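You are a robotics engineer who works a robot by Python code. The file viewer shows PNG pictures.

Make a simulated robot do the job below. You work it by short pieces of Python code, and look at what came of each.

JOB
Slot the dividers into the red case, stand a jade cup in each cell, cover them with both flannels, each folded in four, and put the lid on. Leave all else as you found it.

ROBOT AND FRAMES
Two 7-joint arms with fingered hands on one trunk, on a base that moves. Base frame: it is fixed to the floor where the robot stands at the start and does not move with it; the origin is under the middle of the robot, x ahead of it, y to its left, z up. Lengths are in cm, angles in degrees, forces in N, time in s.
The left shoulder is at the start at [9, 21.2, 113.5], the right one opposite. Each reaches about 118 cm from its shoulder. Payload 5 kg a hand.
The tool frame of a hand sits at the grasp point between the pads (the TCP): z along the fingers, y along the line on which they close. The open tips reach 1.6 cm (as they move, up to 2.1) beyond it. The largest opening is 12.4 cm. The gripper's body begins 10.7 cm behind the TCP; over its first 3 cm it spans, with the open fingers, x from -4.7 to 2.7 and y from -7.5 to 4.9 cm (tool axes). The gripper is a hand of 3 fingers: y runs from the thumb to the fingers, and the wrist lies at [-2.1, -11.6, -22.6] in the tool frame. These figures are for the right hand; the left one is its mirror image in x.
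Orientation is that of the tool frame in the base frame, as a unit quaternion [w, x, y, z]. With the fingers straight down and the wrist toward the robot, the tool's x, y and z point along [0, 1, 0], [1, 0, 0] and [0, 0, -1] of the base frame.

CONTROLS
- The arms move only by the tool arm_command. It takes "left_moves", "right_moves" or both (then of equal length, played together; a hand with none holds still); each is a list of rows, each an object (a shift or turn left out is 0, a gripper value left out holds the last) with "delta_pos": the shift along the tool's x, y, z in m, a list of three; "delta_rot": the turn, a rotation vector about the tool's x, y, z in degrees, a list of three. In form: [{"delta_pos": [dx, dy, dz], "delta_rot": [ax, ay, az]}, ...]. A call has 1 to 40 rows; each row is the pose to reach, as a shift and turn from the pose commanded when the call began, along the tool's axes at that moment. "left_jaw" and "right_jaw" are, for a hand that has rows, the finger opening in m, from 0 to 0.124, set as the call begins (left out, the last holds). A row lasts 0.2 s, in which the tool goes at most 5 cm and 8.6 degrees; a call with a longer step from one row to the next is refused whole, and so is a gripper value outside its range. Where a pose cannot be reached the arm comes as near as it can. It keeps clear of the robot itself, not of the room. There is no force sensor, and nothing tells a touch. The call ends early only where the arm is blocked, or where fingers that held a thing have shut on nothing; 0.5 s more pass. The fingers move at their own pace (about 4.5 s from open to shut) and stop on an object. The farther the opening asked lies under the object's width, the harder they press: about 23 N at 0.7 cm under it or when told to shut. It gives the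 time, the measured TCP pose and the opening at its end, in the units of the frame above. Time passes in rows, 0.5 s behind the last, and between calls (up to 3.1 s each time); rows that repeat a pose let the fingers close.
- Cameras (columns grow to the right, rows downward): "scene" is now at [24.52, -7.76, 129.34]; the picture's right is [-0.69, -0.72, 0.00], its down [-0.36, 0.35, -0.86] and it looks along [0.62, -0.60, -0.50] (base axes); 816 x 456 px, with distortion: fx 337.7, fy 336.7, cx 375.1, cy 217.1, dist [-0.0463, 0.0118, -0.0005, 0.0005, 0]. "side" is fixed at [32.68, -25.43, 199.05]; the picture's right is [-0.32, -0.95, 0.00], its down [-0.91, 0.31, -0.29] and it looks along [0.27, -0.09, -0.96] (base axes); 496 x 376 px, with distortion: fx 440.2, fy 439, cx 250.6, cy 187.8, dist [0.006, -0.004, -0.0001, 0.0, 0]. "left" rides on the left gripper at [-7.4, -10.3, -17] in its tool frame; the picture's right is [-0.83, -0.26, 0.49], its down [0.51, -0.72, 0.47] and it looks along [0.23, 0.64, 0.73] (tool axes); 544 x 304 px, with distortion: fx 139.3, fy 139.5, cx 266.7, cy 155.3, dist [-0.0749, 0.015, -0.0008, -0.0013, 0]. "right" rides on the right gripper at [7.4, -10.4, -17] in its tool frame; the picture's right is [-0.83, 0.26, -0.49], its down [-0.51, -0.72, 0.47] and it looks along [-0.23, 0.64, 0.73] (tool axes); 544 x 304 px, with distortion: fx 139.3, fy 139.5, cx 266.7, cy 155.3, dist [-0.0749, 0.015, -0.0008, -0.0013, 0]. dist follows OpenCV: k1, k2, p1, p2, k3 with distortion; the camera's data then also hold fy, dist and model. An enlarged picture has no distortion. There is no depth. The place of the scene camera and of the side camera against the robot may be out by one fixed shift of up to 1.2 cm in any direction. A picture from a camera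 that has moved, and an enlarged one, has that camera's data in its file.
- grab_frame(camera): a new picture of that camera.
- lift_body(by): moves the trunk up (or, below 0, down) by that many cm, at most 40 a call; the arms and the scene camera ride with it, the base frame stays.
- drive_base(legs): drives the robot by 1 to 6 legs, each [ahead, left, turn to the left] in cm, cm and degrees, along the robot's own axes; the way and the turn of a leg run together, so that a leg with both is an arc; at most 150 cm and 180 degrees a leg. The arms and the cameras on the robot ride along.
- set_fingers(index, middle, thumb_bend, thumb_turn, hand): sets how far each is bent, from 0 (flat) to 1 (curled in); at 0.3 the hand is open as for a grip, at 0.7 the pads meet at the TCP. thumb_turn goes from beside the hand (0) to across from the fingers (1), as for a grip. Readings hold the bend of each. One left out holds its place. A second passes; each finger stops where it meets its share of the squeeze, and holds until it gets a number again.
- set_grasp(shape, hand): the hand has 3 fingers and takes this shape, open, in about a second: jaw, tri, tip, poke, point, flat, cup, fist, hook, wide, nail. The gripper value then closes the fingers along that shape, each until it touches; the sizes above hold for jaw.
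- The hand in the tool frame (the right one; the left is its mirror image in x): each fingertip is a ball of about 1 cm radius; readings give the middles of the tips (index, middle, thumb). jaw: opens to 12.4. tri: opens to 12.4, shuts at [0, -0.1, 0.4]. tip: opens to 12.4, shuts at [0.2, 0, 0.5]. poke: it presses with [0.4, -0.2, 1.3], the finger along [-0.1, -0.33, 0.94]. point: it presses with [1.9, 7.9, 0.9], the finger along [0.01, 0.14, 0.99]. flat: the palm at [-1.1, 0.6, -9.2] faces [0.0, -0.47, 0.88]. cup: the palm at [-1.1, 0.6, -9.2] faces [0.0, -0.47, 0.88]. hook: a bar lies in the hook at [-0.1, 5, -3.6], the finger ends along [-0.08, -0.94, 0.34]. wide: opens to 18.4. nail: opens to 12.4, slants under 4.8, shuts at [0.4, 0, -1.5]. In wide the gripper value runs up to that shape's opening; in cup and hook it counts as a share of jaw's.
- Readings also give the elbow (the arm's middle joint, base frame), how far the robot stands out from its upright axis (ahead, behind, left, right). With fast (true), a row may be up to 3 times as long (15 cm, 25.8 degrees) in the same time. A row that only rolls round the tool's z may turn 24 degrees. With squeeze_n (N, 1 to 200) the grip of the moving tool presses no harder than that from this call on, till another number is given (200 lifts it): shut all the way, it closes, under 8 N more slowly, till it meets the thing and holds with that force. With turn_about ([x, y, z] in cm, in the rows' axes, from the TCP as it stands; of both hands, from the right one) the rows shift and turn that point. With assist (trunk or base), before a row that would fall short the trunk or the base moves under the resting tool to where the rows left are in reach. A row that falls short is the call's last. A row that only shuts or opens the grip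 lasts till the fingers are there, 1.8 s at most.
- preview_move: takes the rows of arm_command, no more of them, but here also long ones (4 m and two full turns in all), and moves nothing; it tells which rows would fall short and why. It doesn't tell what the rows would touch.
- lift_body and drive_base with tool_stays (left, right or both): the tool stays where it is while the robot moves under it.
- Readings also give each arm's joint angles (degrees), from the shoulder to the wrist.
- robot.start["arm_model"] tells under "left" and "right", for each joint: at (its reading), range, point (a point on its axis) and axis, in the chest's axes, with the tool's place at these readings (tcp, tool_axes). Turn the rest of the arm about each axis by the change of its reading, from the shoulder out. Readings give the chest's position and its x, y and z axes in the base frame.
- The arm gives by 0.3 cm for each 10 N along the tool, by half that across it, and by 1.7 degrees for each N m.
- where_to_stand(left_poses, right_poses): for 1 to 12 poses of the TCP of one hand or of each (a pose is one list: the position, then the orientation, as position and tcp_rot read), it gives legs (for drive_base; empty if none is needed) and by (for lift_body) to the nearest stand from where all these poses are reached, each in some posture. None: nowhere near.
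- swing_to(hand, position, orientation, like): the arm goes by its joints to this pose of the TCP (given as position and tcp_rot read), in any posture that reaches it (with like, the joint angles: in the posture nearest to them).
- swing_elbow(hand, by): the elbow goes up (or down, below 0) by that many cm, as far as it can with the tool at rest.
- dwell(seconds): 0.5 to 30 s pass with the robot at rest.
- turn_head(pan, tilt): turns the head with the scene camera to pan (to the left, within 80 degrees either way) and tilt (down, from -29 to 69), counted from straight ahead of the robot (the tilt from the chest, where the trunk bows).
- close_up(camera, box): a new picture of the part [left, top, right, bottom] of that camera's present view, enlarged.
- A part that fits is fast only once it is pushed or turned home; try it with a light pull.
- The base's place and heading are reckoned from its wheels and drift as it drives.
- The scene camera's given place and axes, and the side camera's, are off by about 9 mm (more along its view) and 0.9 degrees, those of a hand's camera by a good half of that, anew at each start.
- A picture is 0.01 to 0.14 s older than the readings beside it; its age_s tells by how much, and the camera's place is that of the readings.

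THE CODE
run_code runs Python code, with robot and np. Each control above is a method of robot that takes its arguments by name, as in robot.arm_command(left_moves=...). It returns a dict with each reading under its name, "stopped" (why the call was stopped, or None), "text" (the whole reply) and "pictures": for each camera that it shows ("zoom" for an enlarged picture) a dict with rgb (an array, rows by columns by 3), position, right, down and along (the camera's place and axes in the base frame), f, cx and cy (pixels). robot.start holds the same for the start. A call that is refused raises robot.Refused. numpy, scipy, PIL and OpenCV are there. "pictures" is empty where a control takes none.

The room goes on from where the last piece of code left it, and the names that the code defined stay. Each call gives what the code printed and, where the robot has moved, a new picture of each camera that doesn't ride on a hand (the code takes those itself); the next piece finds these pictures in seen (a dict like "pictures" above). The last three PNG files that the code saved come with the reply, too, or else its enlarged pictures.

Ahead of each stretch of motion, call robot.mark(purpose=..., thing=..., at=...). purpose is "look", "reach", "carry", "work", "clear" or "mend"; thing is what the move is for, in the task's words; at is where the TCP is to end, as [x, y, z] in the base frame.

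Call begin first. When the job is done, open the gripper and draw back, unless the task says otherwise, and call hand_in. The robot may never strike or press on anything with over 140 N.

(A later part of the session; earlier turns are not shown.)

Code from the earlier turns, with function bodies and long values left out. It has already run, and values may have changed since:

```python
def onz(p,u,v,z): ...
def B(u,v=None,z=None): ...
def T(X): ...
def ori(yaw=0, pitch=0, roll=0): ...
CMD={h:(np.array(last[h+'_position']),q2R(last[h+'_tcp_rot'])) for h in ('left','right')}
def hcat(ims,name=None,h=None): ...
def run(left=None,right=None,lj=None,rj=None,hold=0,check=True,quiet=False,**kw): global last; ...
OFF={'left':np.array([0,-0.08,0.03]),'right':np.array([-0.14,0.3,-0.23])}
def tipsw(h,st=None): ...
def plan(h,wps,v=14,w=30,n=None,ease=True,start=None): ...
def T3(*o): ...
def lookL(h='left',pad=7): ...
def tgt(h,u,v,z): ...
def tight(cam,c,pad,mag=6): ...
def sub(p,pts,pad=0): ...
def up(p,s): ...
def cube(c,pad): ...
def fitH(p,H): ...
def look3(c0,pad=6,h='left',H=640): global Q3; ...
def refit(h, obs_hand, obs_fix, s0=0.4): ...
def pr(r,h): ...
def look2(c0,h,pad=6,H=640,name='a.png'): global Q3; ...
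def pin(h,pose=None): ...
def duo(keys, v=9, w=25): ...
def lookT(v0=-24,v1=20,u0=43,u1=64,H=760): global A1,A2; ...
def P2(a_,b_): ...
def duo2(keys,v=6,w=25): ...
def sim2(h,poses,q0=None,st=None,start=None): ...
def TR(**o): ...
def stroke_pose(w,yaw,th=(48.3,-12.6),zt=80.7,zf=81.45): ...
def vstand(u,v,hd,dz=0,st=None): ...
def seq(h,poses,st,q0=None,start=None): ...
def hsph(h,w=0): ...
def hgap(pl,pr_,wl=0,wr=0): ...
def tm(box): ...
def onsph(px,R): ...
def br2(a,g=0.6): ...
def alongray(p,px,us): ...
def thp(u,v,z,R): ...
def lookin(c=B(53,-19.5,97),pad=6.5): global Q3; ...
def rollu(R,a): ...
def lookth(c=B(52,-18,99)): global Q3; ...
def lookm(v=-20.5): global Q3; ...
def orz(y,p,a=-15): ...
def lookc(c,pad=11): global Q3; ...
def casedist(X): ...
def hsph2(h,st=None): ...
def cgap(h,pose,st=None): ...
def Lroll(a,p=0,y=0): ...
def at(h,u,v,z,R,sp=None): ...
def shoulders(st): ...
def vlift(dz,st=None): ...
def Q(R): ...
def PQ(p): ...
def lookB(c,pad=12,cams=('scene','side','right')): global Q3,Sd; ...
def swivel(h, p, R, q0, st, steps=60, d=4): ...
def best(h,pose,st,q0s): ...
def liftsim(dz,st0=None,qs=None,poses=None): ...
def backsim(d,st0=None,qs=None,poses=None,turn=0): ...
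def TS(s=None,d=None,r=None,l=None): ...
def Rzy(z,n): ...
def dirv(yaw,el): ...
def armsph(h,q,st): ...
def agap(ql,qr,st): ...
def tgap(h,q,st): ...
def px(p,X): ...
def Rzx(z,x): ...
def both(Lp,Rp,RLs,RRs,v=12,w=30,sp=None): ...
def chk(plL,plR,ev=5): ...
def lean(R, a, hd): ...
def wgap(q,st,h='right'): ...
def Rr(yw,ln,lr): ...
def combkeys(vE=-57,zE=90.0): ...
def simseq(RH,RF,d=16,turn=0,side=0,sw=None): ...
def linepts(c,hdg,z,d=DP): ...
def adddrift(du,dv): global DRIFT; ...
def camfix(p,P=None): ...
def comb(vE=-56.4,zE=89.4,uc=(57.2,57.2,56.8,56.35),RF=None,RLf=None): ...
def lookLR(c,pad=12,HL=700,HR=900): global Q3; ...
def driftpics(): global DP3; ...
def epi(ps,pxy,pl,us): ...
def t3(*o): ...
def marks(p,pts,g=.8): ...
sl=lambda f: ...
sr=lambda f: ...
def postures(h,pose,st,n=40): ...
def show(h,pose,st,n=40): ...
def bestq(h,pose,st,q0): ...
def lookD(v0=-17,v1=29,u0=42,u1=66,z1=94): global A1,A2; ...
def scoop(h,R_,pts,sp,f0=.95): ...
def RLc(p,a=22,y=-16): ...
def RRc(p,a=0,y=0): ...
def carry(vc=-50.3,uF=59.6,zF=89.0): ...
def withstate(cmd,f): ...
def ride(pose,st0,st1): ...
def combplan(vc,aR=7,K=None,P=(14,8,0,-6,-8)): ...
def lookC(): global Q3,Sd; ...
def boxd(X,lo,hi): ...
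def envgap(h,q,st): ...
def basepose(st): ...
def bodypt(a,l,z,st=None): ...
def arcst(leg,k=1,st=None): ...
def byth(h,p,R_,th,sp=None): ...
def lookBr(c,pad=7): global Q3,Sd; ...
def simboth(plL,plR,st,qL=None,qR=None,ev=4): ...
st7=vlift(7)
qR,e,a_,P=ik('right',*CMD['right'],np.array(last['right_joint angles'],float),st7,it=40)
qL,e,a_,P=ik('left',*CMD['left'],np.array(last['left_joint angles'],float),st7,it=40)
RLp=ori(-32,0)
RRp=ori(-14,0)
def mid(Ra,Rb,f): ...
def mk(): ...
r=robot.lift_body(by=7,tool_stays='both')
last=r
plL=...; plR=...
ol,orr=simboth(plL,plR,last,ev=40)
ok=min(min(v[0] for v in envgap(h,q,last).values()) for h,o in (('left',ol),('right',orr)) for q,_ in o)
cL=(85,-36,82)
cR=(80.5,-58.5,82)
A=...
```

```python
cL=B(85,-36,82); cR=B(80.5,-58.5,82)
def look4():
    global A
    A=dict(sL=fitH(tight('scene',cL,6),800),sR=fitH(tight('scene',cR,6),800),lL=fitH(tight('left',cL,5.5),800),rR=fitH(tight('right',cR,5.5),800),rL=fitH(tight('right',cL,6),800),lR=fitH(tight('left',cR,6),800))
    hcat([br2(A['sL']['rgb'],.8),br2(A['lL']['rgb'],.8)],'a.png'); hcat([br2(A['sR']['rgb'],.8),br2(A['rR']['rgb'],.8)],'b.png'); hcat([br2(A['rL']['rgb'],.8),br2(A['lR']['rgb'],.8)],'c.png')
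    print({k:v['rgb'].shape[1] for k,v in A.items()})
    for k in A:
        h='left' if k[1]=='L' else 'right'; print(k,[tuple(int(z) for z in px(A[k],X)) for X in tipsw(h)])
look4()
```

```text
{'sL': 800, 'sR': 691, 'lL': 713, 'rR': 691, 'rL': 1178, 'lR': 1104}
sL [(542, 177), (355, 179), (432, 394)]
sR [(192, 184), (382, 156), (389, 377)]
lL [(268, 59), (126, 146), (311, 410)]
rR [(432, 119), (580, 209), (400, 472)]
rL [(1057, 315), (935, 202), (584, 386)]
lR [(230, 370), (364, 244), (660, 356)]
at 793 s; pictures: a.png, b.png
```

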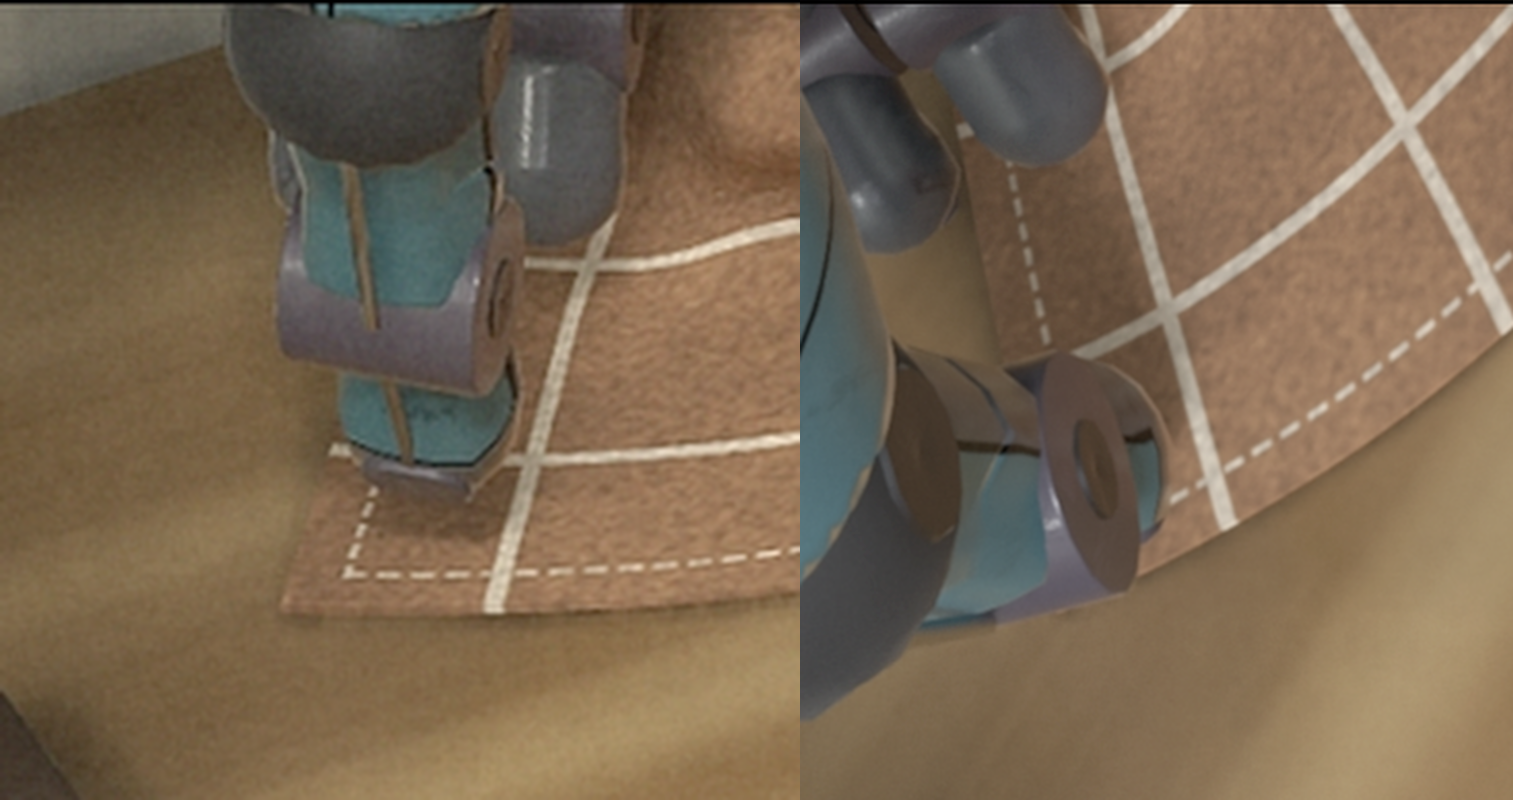

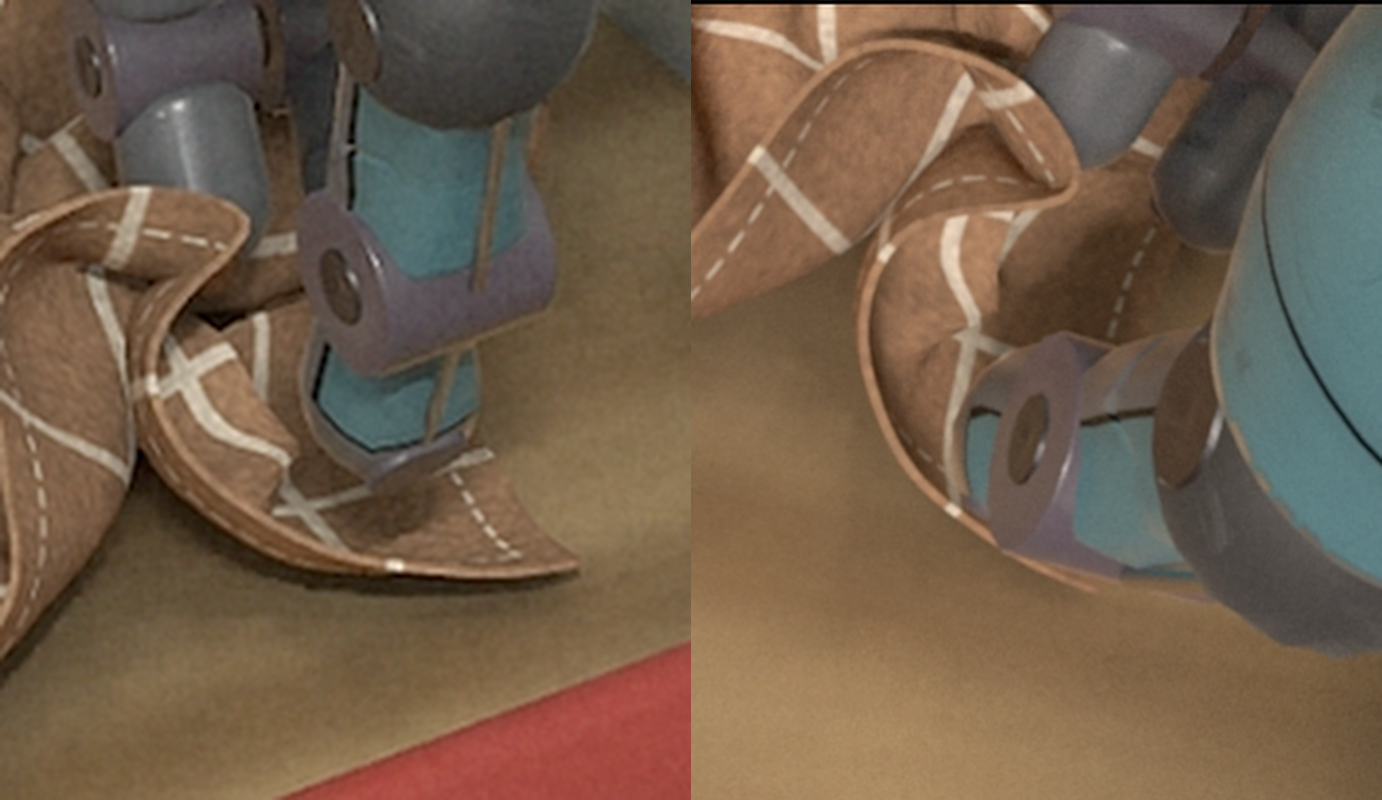

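```python
hcat([br2(A['rL']['rgb'],.8)],'a.png'); hcat([br2(A['lR']['rgb'],.8)],'b.png')
print('L1 edge',t3((A['sL'],(493,612)),(A['lL'],(1229-800,527))))
print('cross',t3((A['sL'],(533,459)),(A['lL'],(1168-800,312))))
print('cross2',t3((A['sL'],(592,265)),(A['lL'],(1108-800,68))))
for nm,xy in (('corner',(281,611)),('L1',(493,612)),('cr',(533,459)),('sh',(331,449))): print(nm,T(onz(camfix(A['sL']),*xy,80.65)).round(1))
print('L9 edge',t3((A['sR'],(395,566)),(A['rR'],(953-691,511))))
print('L8 edge',t3((A['sR'],(150,385)),(A['rR'],(886-691,253))))
for nm,xy in (('corner',(580,568)),('L9',(395,566)),('cr',(305,507)),('sh',(490,455))): print(nm,T(onz(camfix(A['sR']),*xy,80.65)).round(1))
```

```text
L1 edge (array([ 82.5, -35.5,  81.2]), [0.26, 0.26])
cross (array([ 84.7, -37.1,  81.3]), [0.25, 0.25])
cross2 (array([ 87.5, -39.3,  81.5]), [0.22, 0.22])
corner [ 84.2 -33.7  80.6]
L1 [ 82.9 -35.8  80.6]
cr [ 85.3 -37.5  80.6]
sh [ 86.7 -35.5  80.6]
L9 edge (array([ 78.2, -57.4,  81.5]), [0.32, 0.32])
L8 edge (array([ 80.4, -55.1,  83.7]), [0.31, 0.31])
corner [ 77.9 -60.4  80.6]
L9 [ 79.1 -58.5  80.6]
cr [ 80.7 -58.2  80.6]
sh [ 80.4 -60.9  80.6]
at 793 s; pictures: a.png, b.png
```

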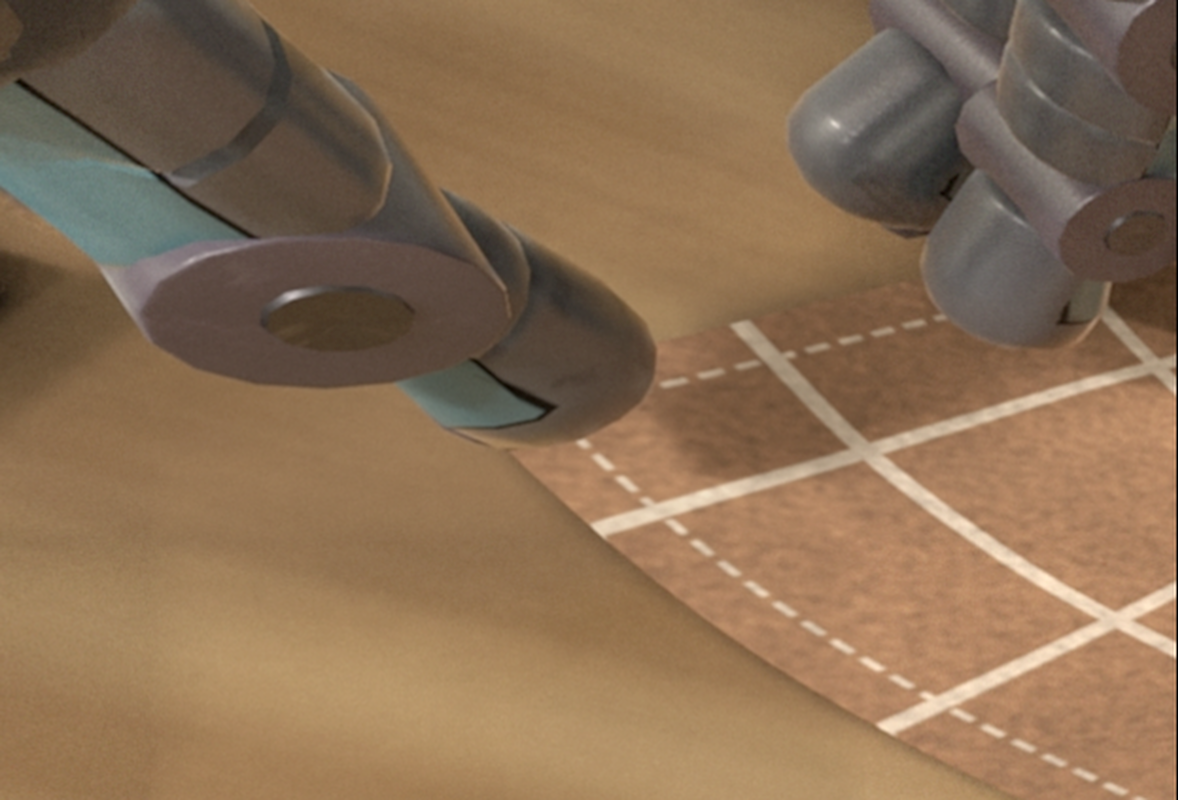

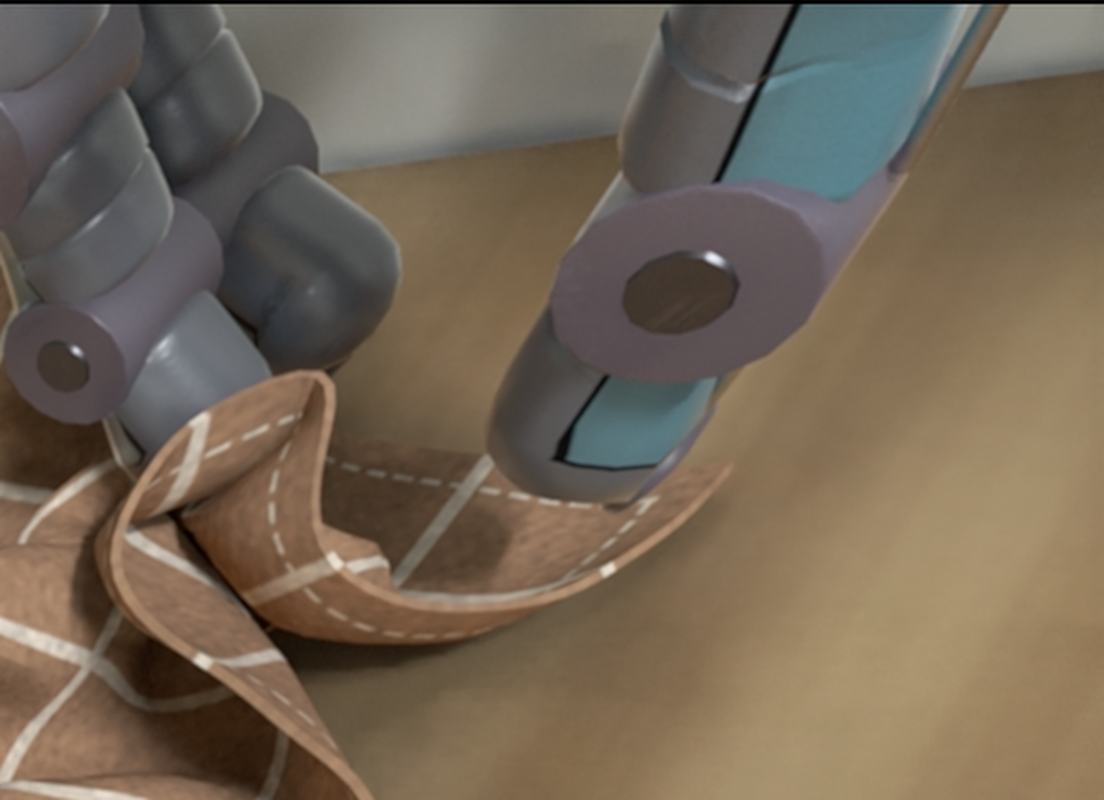

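```python
def tt(nm,**o):
    ks=list(o); print(nm,'all',t3(*[(A[k],o[k]) for k in ks]),*[ (a+b,tuple(t3((A[a],o[a]),(A[b],o[b]))[0].tolist())) for i,a in enumerate(ks) for b in ks[i+1:]] if len(ks)>2 else '')
tt('L9',sR=(395,566),lR=(609,571),rR=(262,511))
tt('corner1',sR=(580,568),lR=(731,465))
tt('L8',sR=(150,385),lR=(335,560),rR=(195,253))
tt('L7',sR=(141,190),lR=(200,418))
tt('sh1',sR=(490,455),lR=(489,458))
tt('thumb hub R',sR=(342,287),lR=(680,292),rR=(338,438))
tt('index hub R',sR=(91,68),lR=(62,365))
print()
tt('L1',sL=(493,612),rL=(597,528),lL=(429,527))
tt('cr',sL=(533,459),rL=(866,450),lL=(368,312))
tt('sh2',sL=(331,449),rL=(741,322))
tt('thumb hub L',sL=(503,297),rL=(337,318),lL=(297,470))
for h in ('left','right'): print(T(tipsw(h)).round(1))
```

```text
L9 all (array([ 78.3, -57.4,  81.4]), [0.35, 0.06, 0.29]) ('sRlR', (78.4, -57.8, 81.1)) ('sRrR', (78.2, -57.4, 81.5)) ('lRrR', (78.2, -57.0, 81.7))
corner1 all (array([ 77.9, -60.4,  80.5]), [0.1, 0.1])
L8 all (array([ 80.6, -55.2,  83.5]), [0.35, 0.08, 0.28]) ('sRlR', (80.9, -55.7, 83.1)) ('sRrR', (80.4, -55.1, 83.7)) ('lRrR', (80.5, -54.8, 83.8))
L7 all (array([ 83.1, -57.1,  84.2]), [0.11, 0.11])
sh1 all (array([ 80.9, -61.2,  80.1]), [0.12, 0.12])
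thumb hub R all (array([ 77.8, -56. ,  86.2]), [0.33, 0.04, 0.31]) ('sRlR', (78.0, -56.5, 86.0)) ('sRrR', (77.7, -56.0, 86.3)) ('lRrR', (77.7, -55.5, 86.6))
index hub R all (array([ 85.4, -57.8,  84.6]), [0.07, 0.07])

L1 all (array([ 82.7, -35.5,  81.1]), [0.36, 0.24, 0.21]) ('sLrL', (82.7, -35.6, 81.1)) ('sLlL', (82.5, -35.5, 81.2)) ('rLlL', (83.0, -35.2, 80.8))
cr all (array([ 85. , -37.1,  81.1]), [0.33, 0.22, 0.23]) ('sLrL', (85.0, -37.3, 81.2)) ('sLlL', (84.7, -37.1, 81.3)) ('rLlL', (85.4, -36.9, 80.7))
sh2 all (array([ 86.3, -35.2,  81.3]), [0.23, 0.23])
thumb hub L all (array([ 81.6, -35.7,  86.3]), [0.3, 0.18, 0.24]) ('sLrL', (81.6, -35.8, 86.3)) ('sLlL', (81.3, -35.6, 86.5)) ('rLlL', (81.9, -35.4, 85.9))
[[ 87.  -38.8  83.3]
 [ 88.2 -36.9  83.3]
 [ 83.5 -35.7  83.5]]
[[ 83.1 -57.8  84.2]
 [ 82.4 -60.3  84.2]
 [ 78.3 -57.5  84.3]]
at 793 s; pictures: none, as the robot has not moved
```

```python
tt('crest',sR=(247,215),lR=(328,378),rR=(384,188))
tt('cross',sR=(305,507),lR=(398,588),rR=(275,340))
DR=np.array([0.5,-0.5,-0.75])   # scene+left frame minus reckoned, right hand
thR=np.array([0.09,-2.15,0.42])
Rr=ori(-38,0); Rl=ori(-32,3)
def rth(p,R,sp=None): return byth('right',np.array(p)-DR,R,thR,sp)
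wR=[rth((78.5,-58.6,83.7),ori(-26,0),5),rth((76.9,-57.6,83.6),ori(-34,0),5),rth((76.7,-56.3,83.0),Rr,4),rth((77.5,-56.3,82.0),Rr,3)]
plR=plan('right',wR,v=5,w=20)
plL=plan('left',[at('left',85.2,-37.15,82.4,Rl)],v=3,n=len(plR))
print(len(plL),len(plR))
for p,R in plR[::2]: print([ (T(p+OFF['right']+R@np.array(t))+DR).round(1) for t in ([.95,2.0,.48],[-1.57,2.0,.52],thR)])
ol,orr=simboth(plL,plR,last,ev=6)
```

```text
crest all (array([ 81.6, -57.3,  84.6]), [0.37, 0.1, 0.3]) ('sRlR', (81.8, -57.8, 84.3)) ('sRrR', (81.5, -57.2, 84.8)) ('lRrR', (81.5, -56.8, 84.8))
cross all (array([ 80.8, -57.8,  80.6]), [0.38, 0.03, 0.35]) ('sRlR', (81.0, -58.3, 80.3)) ('sRrR', (80.8, -57.8, 80.7)) ('lRrR', (80.7, -57.2, 81.2))
12 12
[array([ 83.3, -58.3,  83.5]), array([ 82.6, -60.7,  83.5]), array([ 79. , -58.1,  83.6])]
[array([ 83.1, -59.2,  83.6]), array([ 82.2, -61.6,  83.6]), array([ 78.9, -58.6,  83.7])]
[array([ 82.3, -59.7,  83.6]), array([ 81.1, -61.9,  83.6]), array([ 78.2, -58.5,  83.7])]
[array([ 80.7, -59. ,  83.5]), array([ 79.3, -61.1,  83.4]), array([ 76.8, -57.3,  83.5])]
[array([ 80.6, -58.2,  82.7]), array([ 79. , -60.2,  82.7]), array([ 76.8, -56.3,  82.8])]
[array([ 81.2, -58.2,  82. ]), array([ 79.6, -60.2,  82. ]), array([ 77.4, -56.3,  82.1])]
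   5 [ 86. -38.  83.] [ 90   1 -59  45  36 -55  24] m 24 e 0.0 elb [ 47.   4. 107.] wr [ 76. -29. 106.]
   11 [ 86. -38.  83.] [ 89   1 -60  46  35 -54  26] m 24 e 0.0 elb [ 47.   4. 106.] wr [ 76. -29. 105.]
   5 [ 79. -60.  85.] [ 76  25 -29  63  21 -70  29] m 45 e 0.0 elb [ 24. -51. 101.] wr [ 68. -55. 108.]
   11 [ 79. -58.  83.] [ 75  23 -29  63  15 -72  37] m 43 e 0.0 elb [ 25. -49. 100.] wr [ 68. -53. 106.]
left {'case': 8.0, 'sh1': 2.1, 'lid': 7.6, 'sh2': 32.4, 'wall': 26.4, 'back': 4.3} marg 23
right {'case': 3.1, 'sh1': 2.9, 'lid': 5.6, 'sh2': 34.0, 'wall': 4.0, 'back': 9.3} marg 41
agap (3.2, (8, 8))
at 793 s; pictures: none, as the robot has not moved
```

```python
run(left=plL,right=plR,rj=2.0)
def look4(pR=5.5):
    global A
    A=dict(sL=fitH(tight('scene',cL,5.5),640),sR=fitH(tight('scene',cR,pR),640),lL=fitH(tight('left',cL,5),640),rR=fitH(tight('right',cR,5),640),rL=fitH(tight('right',cL,5.5),760),lR=fitH(tight('left',cR,pR),760))
    hcat([br2(A['sL']['rgb'],.8),br2(A['rL']['rgb'],.8)[:,:1100]],'a.png'); hcat([br2(A['sR']['rgb'],.8),br2(A['rR']['rgb'],.8)],'b.png'); hcat([br2(A['lR']['rgb'],.8)[:,:1900]],'c.png')
    print({k:v['rgb'].shape[1] for k,v in A.items()})
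cR=B(79.5,-57.5,82)
look4()
```

```text
t 796.1 None
left T [ 85.62 -37.87  82.58] err [ 0.03  0.03 -0.1 ] 0.4 open 2.61 q [ 90   1 -61  45  36 -53  26] elb [ 47.   4. 107.]
  tips [[-0.77, 2.29, 0.52], [1.51, 2.25, 0.54], [0.03, -2.37, 0.27]] [0.61, 0.61, 0.62, 1.0]
right T [ 78.9  -58.42  83.44] err [ 0.   -0.16 -0.03] 0.2 open 2.18 q [ 75  23 -30  63  16 -72  38] elb [ 25. -50. 100.]
  tips [[0.91, 2.03, 0.41], [-1.56, 1.83, 0.5], [-0.05, -1.95, 0.29]] [0.64, 0.64, 0.63, 1.0]
{'sL': 637, 'sR': 555, 'lL': 549, 'rR': 538, 'rL': 1136, 'lR': 1083}
at 796 s; pictures: scene, side, a.png, b.png, c.png
```

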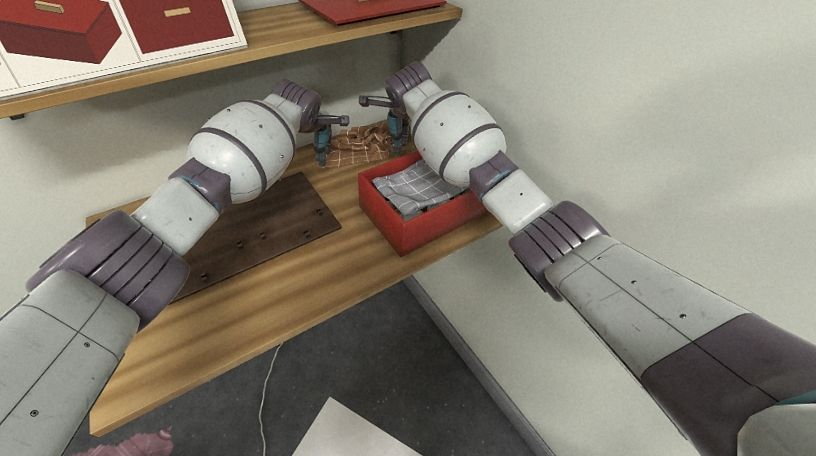

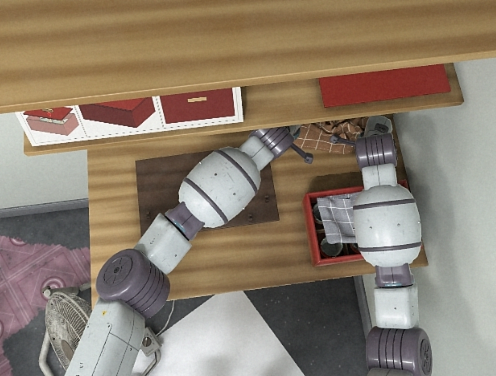

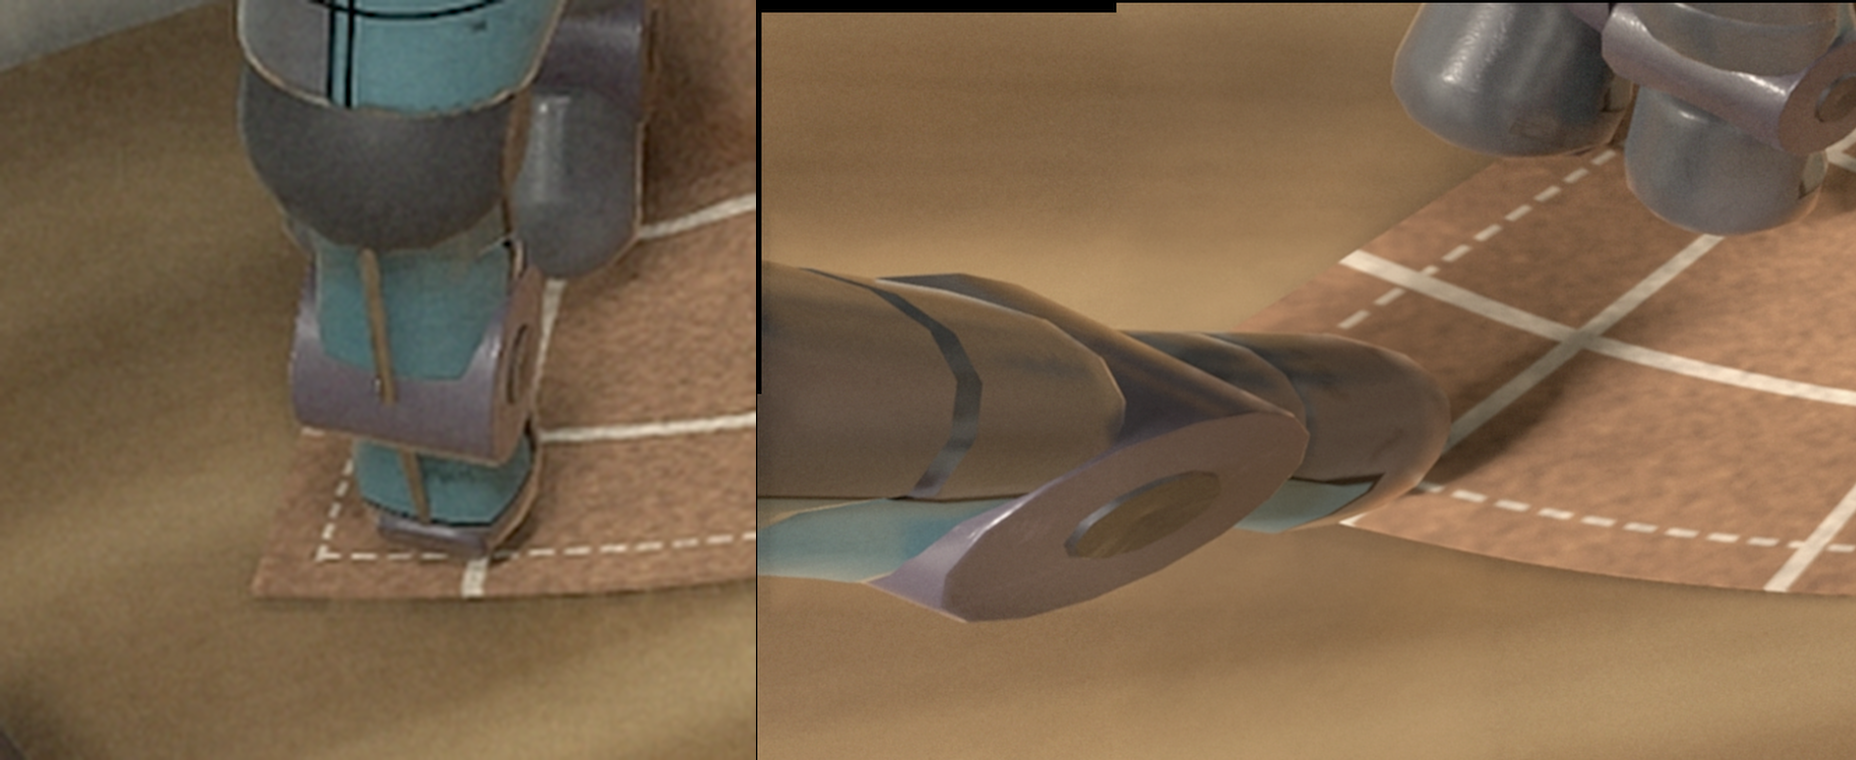

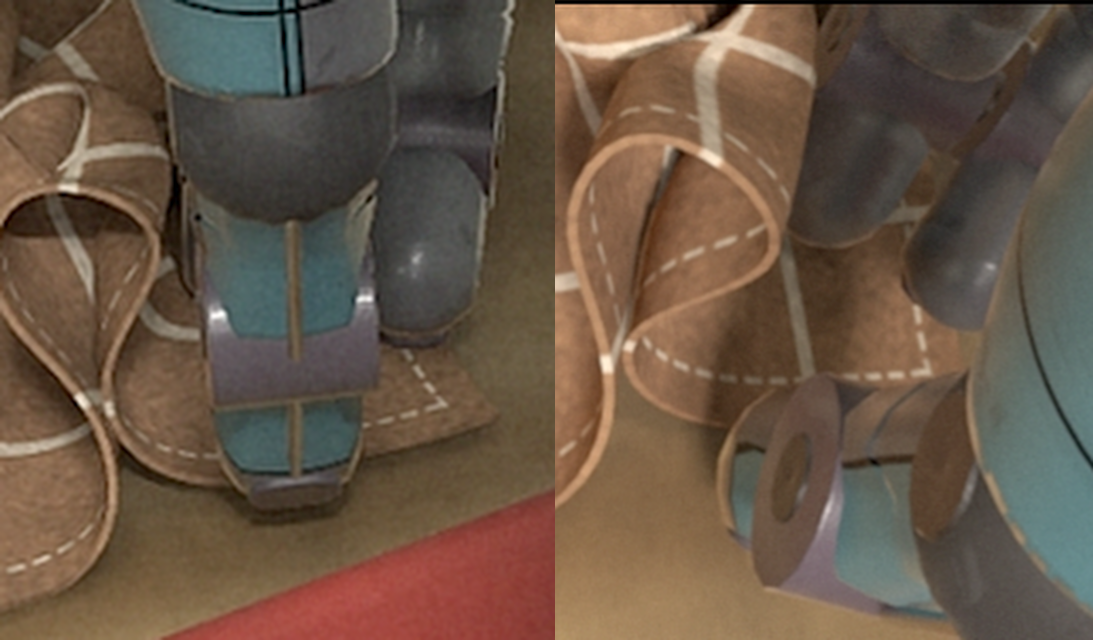

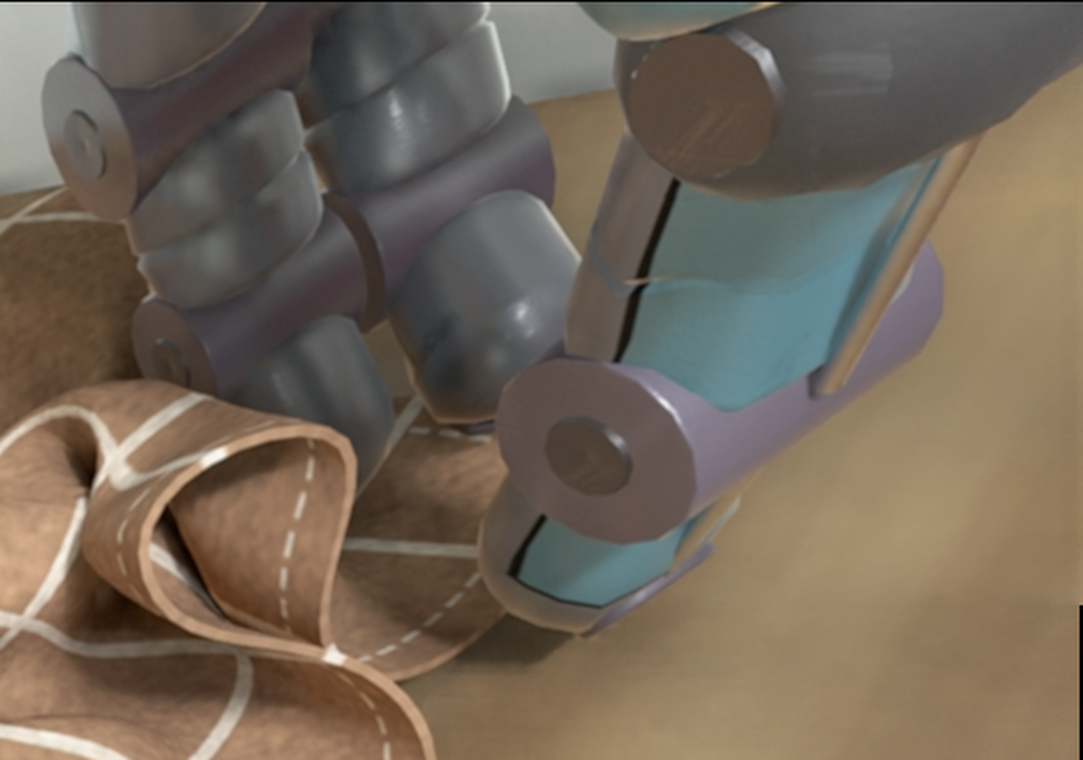

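```python
for nm,xy in (('corner',(500,417)),('hem',(365,455)),('hem2',(220,487)),('dash c',(446,404)),('dash',(408,350)),('shadow',(295,515))): print(nm,T(onz(camfix(A['sR']),*xy,80.6)).round(1))
for nm,xy in (('dash c',(927-555,372)),('L9 dash',(810-555,377)),('sh dash',(908-555,212)),('hem2',(722-555,425)),('L9 in',(787-555,245))): print('rR',nm,T(onz(camfix(A['rR']),*xy,81.1)).round(1))
for nm,xy in (('L9 dash',(490,553)),('L9 in',(345,545)),('sh dash',(400,428)),('hem',(500,617)),('hem2',(400,682))): print('lR',nm,T(onz(camfix(A['lR']),*xy,80.2)).round(1))
tt('dash c',sR=(446,404),rR=(927-555,372))
tt('L8',sR=(100,403),lR=(335,655),rR=(628-555,347))
tt('crest',sR=(160,250),lR=(355,455),rR=(780-555,240))
tt('hub',lR=(588,455),rR=(792-555,474))
print(T(tipsw('right')).round(1),T(tipsw('left')).round(1))
for nm,xy in (('corner',(252,597)),('L1',(473,598))): print(nm,T(onz(camfix(A['sL']),*xy,80.65)).round(1))
```

```text
corner [ 77.7 -60.3  80.6]
hem [ 78.  -58.1  80.6]
hem2 [ 78.5 -55.9  80.6]
dash c [ 78.4 -59.9  80.6]
dash [ 79.8 -60.1  80.6]
shadow [ 77.3 -56.5  80.6]
rR dash c [ 78.4 -58.8  81.1]
rR L9 dash [ 78.7 -56.9  81.1]
rR sh dash [ 80.8 -59.4  81.1]
rR hem2 [ 78.4 -55.4  81.1]
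rR L9 in [ 80.6 -57.2  81.1]
lR L9 dash [ 78.9 -57.7  80.2]
lR L9 in [ 80.7 -57.9  80.2]
lR sh dash [ 81.  -60.4  80.2]
lR hem [ 78.4 -56.5  80.2]
lR hem2 [ 79.  -55.2  80.2]
dash c all (array([ 78.6, -59.7,  80.3]), [0.28, 0.28])
L8 all (array([ 79.4, -54.2,  81.9]), [0.32, 0.14, 0.2]) ('sRlR', (79.5, -54.4, 81.8)) ('sRrR', (79.4, -54.1, 82.0)) ('lRrR', (79.4, -54.0, 81.9))
crest all (array([ 79.9, -55.5,  83.7]), [0.23, 0.15, 0.18]) ('sRlR', (79.8, -55.6, 83.8)) ('sRrR', (79.9, -55.5, 83.8)) ('lRrR', (79.9, -55.4, 83.7))
hub all (array([ 77.1, -53.9,  84.8]), [0.03, 0.03])
[[ 80.8 -57.9  82.7]
 [ 79.1 -59.7  82.6]
 [ 77.1 -56.2  82.8]] [[ 87.  -39.1  82.2]
 [ 88.2 -37.2  82.2]
 [ 83.5 -36.   82.2]]
corner [ 82.  -33.2  80.6]
L1 [ 80.4 -35.8  80.6]
at 796 s; pictures: none, as the robot has not moved
```

```python
for nm,xy in (('corner',(252,597)),('L1',(473,598)),('shadow',(470,535))): print(nm,T(onz(camfix(A['sL']),xy[0]/1.1875,xy[1]/1.1875,80.65)).round(1))
thR=np.array([0.05,-2.35,0.35]); Rr=ori(-16,2)
D2=np.array([0.35,-0.35,0])
wR=[byth('right',np.array((77.9,-57.7,82.8))-D2,ori(-26,1),thR,4),byth('right',np.array((78.45,-58.1,82.5))-D2,Rr,thR,3),byth('right',np.array((78.45,-58.1,81.65))-D2,Rr,thR,2)]
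plR=plan('right',wR,v=4,w=20)
plL=plan('left',[at('left',85.1,-37.1,81.75,Rl)],v=2,n=len(plR))
run(left=plL,right=plR,rj=2.7,hold=1)
print(T(tipsw('right')).round(1),T(tipsw('left')).round(1))
def look4(pR=5.5):
    global A
    A=dict(sL=fitH(tight('scene',cL,5.5),700),sR=fitH(tight('scene',cR,pR),700),lL=fitH(tight('left',cL,5),700),rR=fitH(tight('right',cR,5),700),rL=fitH(tight('right',cL,5.5),700),lR=fitH(tight('left',cR,pR),700))
    hcat([br2(A['sL']['rgb'],.8),br2(A['rL']['rgb'],.8)[:,:1100]],'a.png'); hcat([br2(A['sR']['rgb'],.8),br2(A['lR']['rgb'],.8)[:,:1200]],'b.png'); hcat([br2(A['lL']['rgb'],.8),br2(A['rR']['rgb'],.8)],'c.png')
    print({k:v['rgb'].shape[1] for k,v in A.items()})
cR=B(80.5,-58.3,82)
look4()
```

```text
corner [ 84.1 -33.6  80.6]
L1 [ 82.8 -35.8  80.6]
shadow [ 83.9 -36.3  80.6]
t 799.1 None
left T [ 85.51 -37.8   82.18] err [0.02 0.05 0.15] 0.5 open 2.61 q [ 89   1 -61  45  36 -53  26] elb [ 47.   4. 107.]
  tips [[-0.77, 2.29, 0.52], [1.51, 2.25, 0.54], [0.01, -2.35, 0.29]] [0.61, 0.61, 0.62, 1.0]
right T [ 80.6  -59.59  82.85] err [ 0.01 -0.08  0.47] 0.4 open 2.67 q [ 77  25 -30  56  32 -60  10] elb [ 25. -51. 101.]
  tips [[0.9, 2.31, 0.43], [-1.59, 2.33, 0.54], [0.08, -2.41, 0.4]] [0.62, 0.61, 0.62, 1.0]
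[[ 82.8 -58.3  82.2]
 [ 82.2 -60.7  82.1]
 [ 78.1 -57.8  82.1]] [[ 86.9 -39.1  81.8]
 [ 88.1 -37.1  81.8]
 [ 83.4 -36.   81.8]]
{'sL': 700, 'sR': 603, 'lL': 599, 'rR': 601, 'rL': 1066, 'lR': 954}
at 799 s; pictures: scene, side, a.png, b.png, c.png
```

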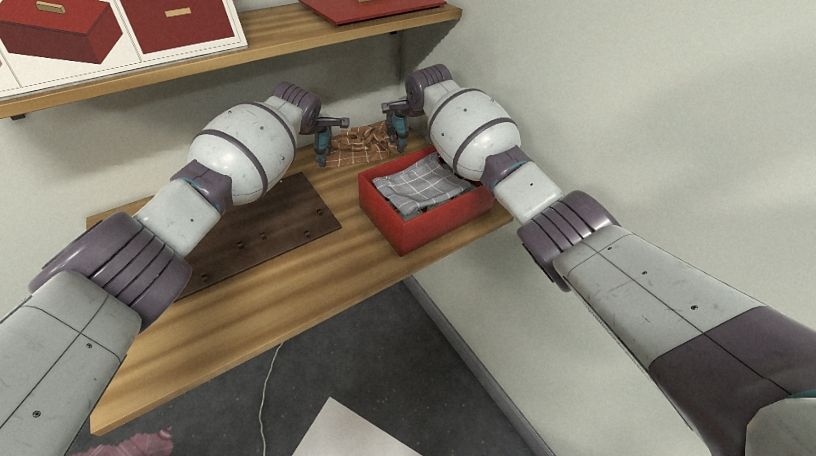

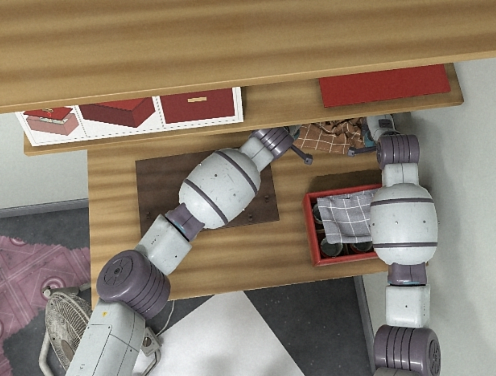

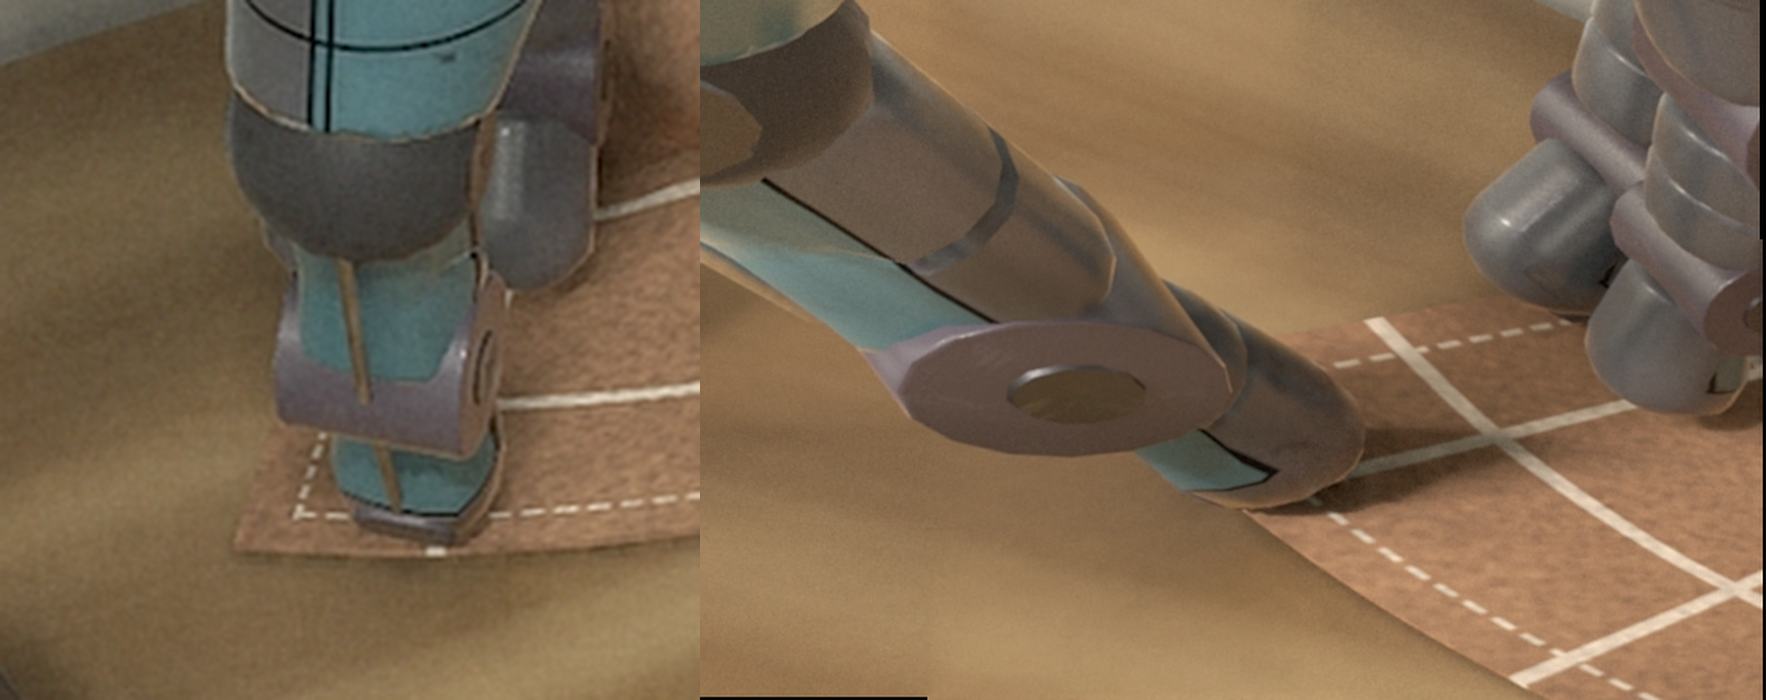

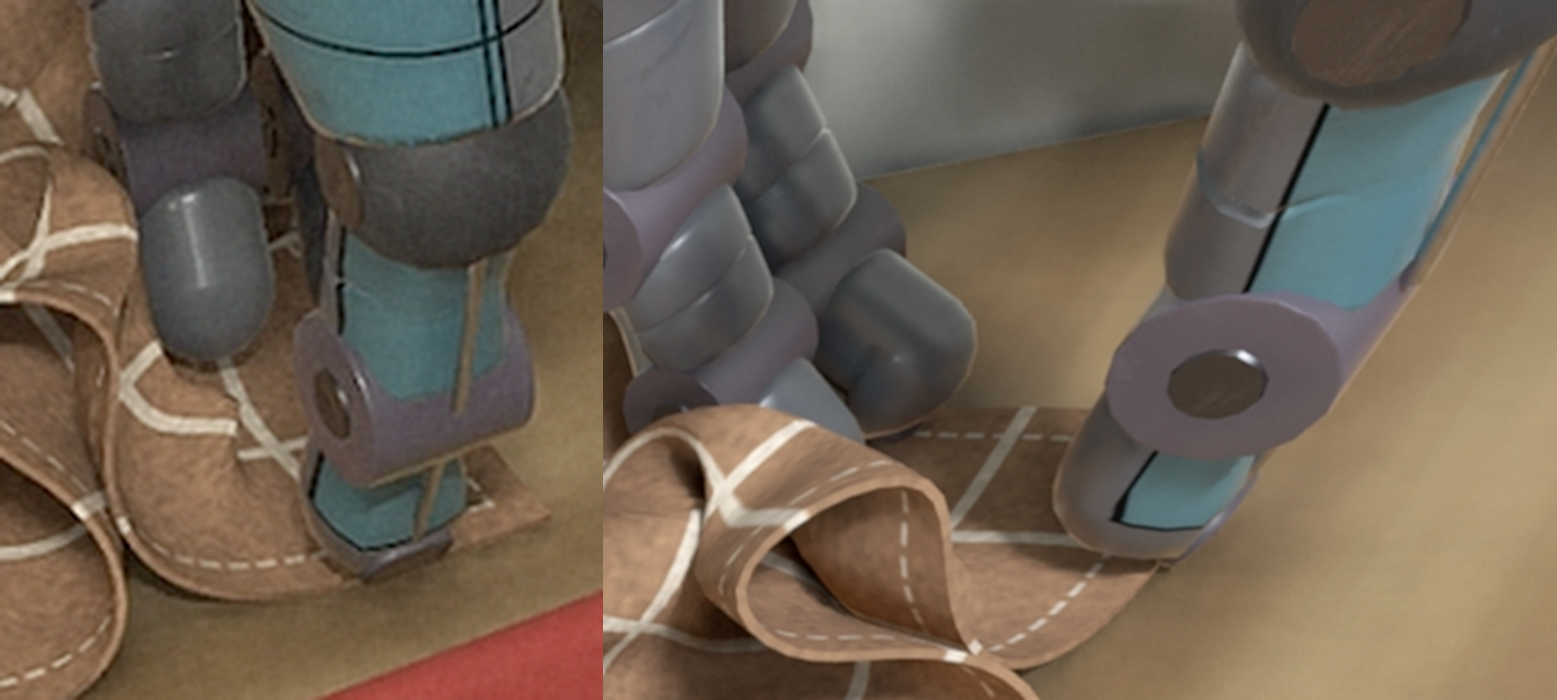

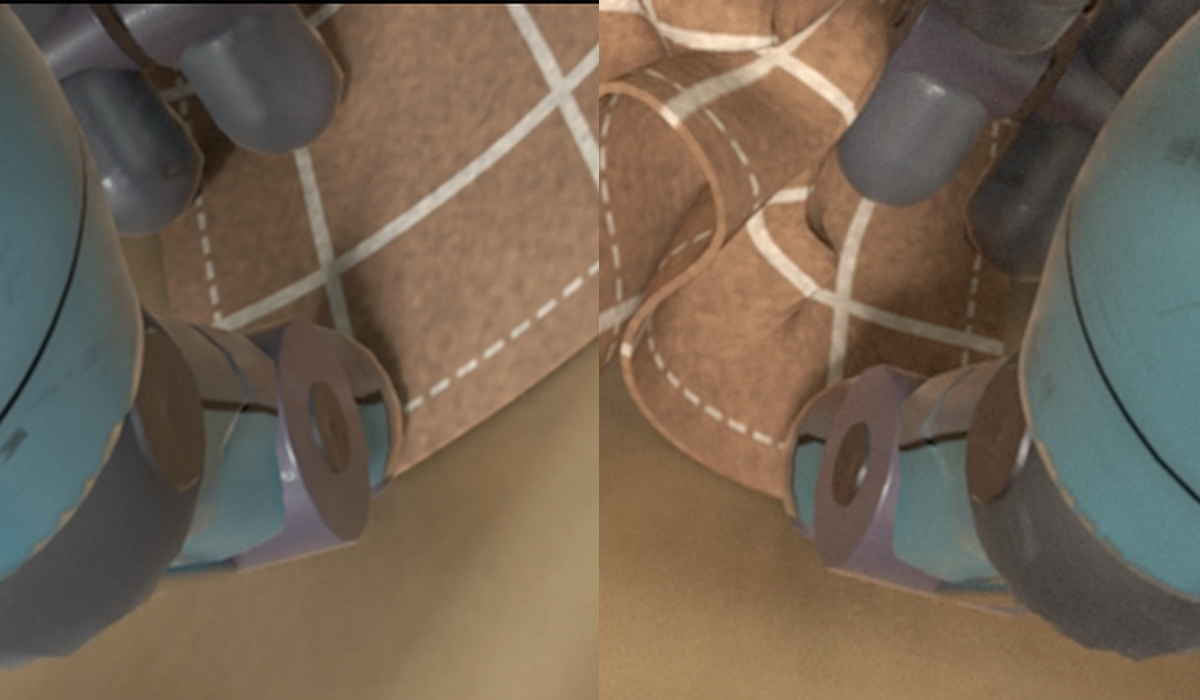

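```python
for h in ('left','right'):
    r=robot.set_fingers(index=.67,middle=.67,thumb_bend=.67,hand=h); last=r; pr(r,h)
    r=robot.set_fingers(index=.76,middle=.74,thumb_bend=.73,hand=h); last=r; pr(r,h)
look4()
```

```text
800.0 [ 85.47 -37.83  82.16] 1.66 [0.67, 0.67, 0.66, 1.0] [[-0.75, 1.4, 0.5], [1.65, 1.39, 0.48], [-0.11, -1.7, 0.34]]
801.9 [ 85.57 -37.86  82.07] 0.12 [0.72, 0.74, 0.71, 1.0] [[-0.96, 0.59, 0.16], [1.38, 0.03, -0.45], [-0.12, -0.9, 0.3]]
803.0 [ 80.57 -59.52  82.79] 1.62 [0.67, 0.67, 0.66, 1.0] [[0.94, 1.44, 0.52], [-1.69, 1.51, 0.47], [0.16, -1.61, 0.27]]
803.9 [ 80.63 -59.54  82.75] 0.07 [0.72, 0.74, 0.71, 1.0] [[0.89, 0.41, 0.0], [-1.53, 0.0, -0.34], [0.09, -0.96, 0.33]]
{'sL': 696, 'sR': 603, 'lL': 602, 'rR': 600, 'rL': 1062, 'lR': 952}
at 804 s; pictures: scene, side, a.png, b.png, c.png
```

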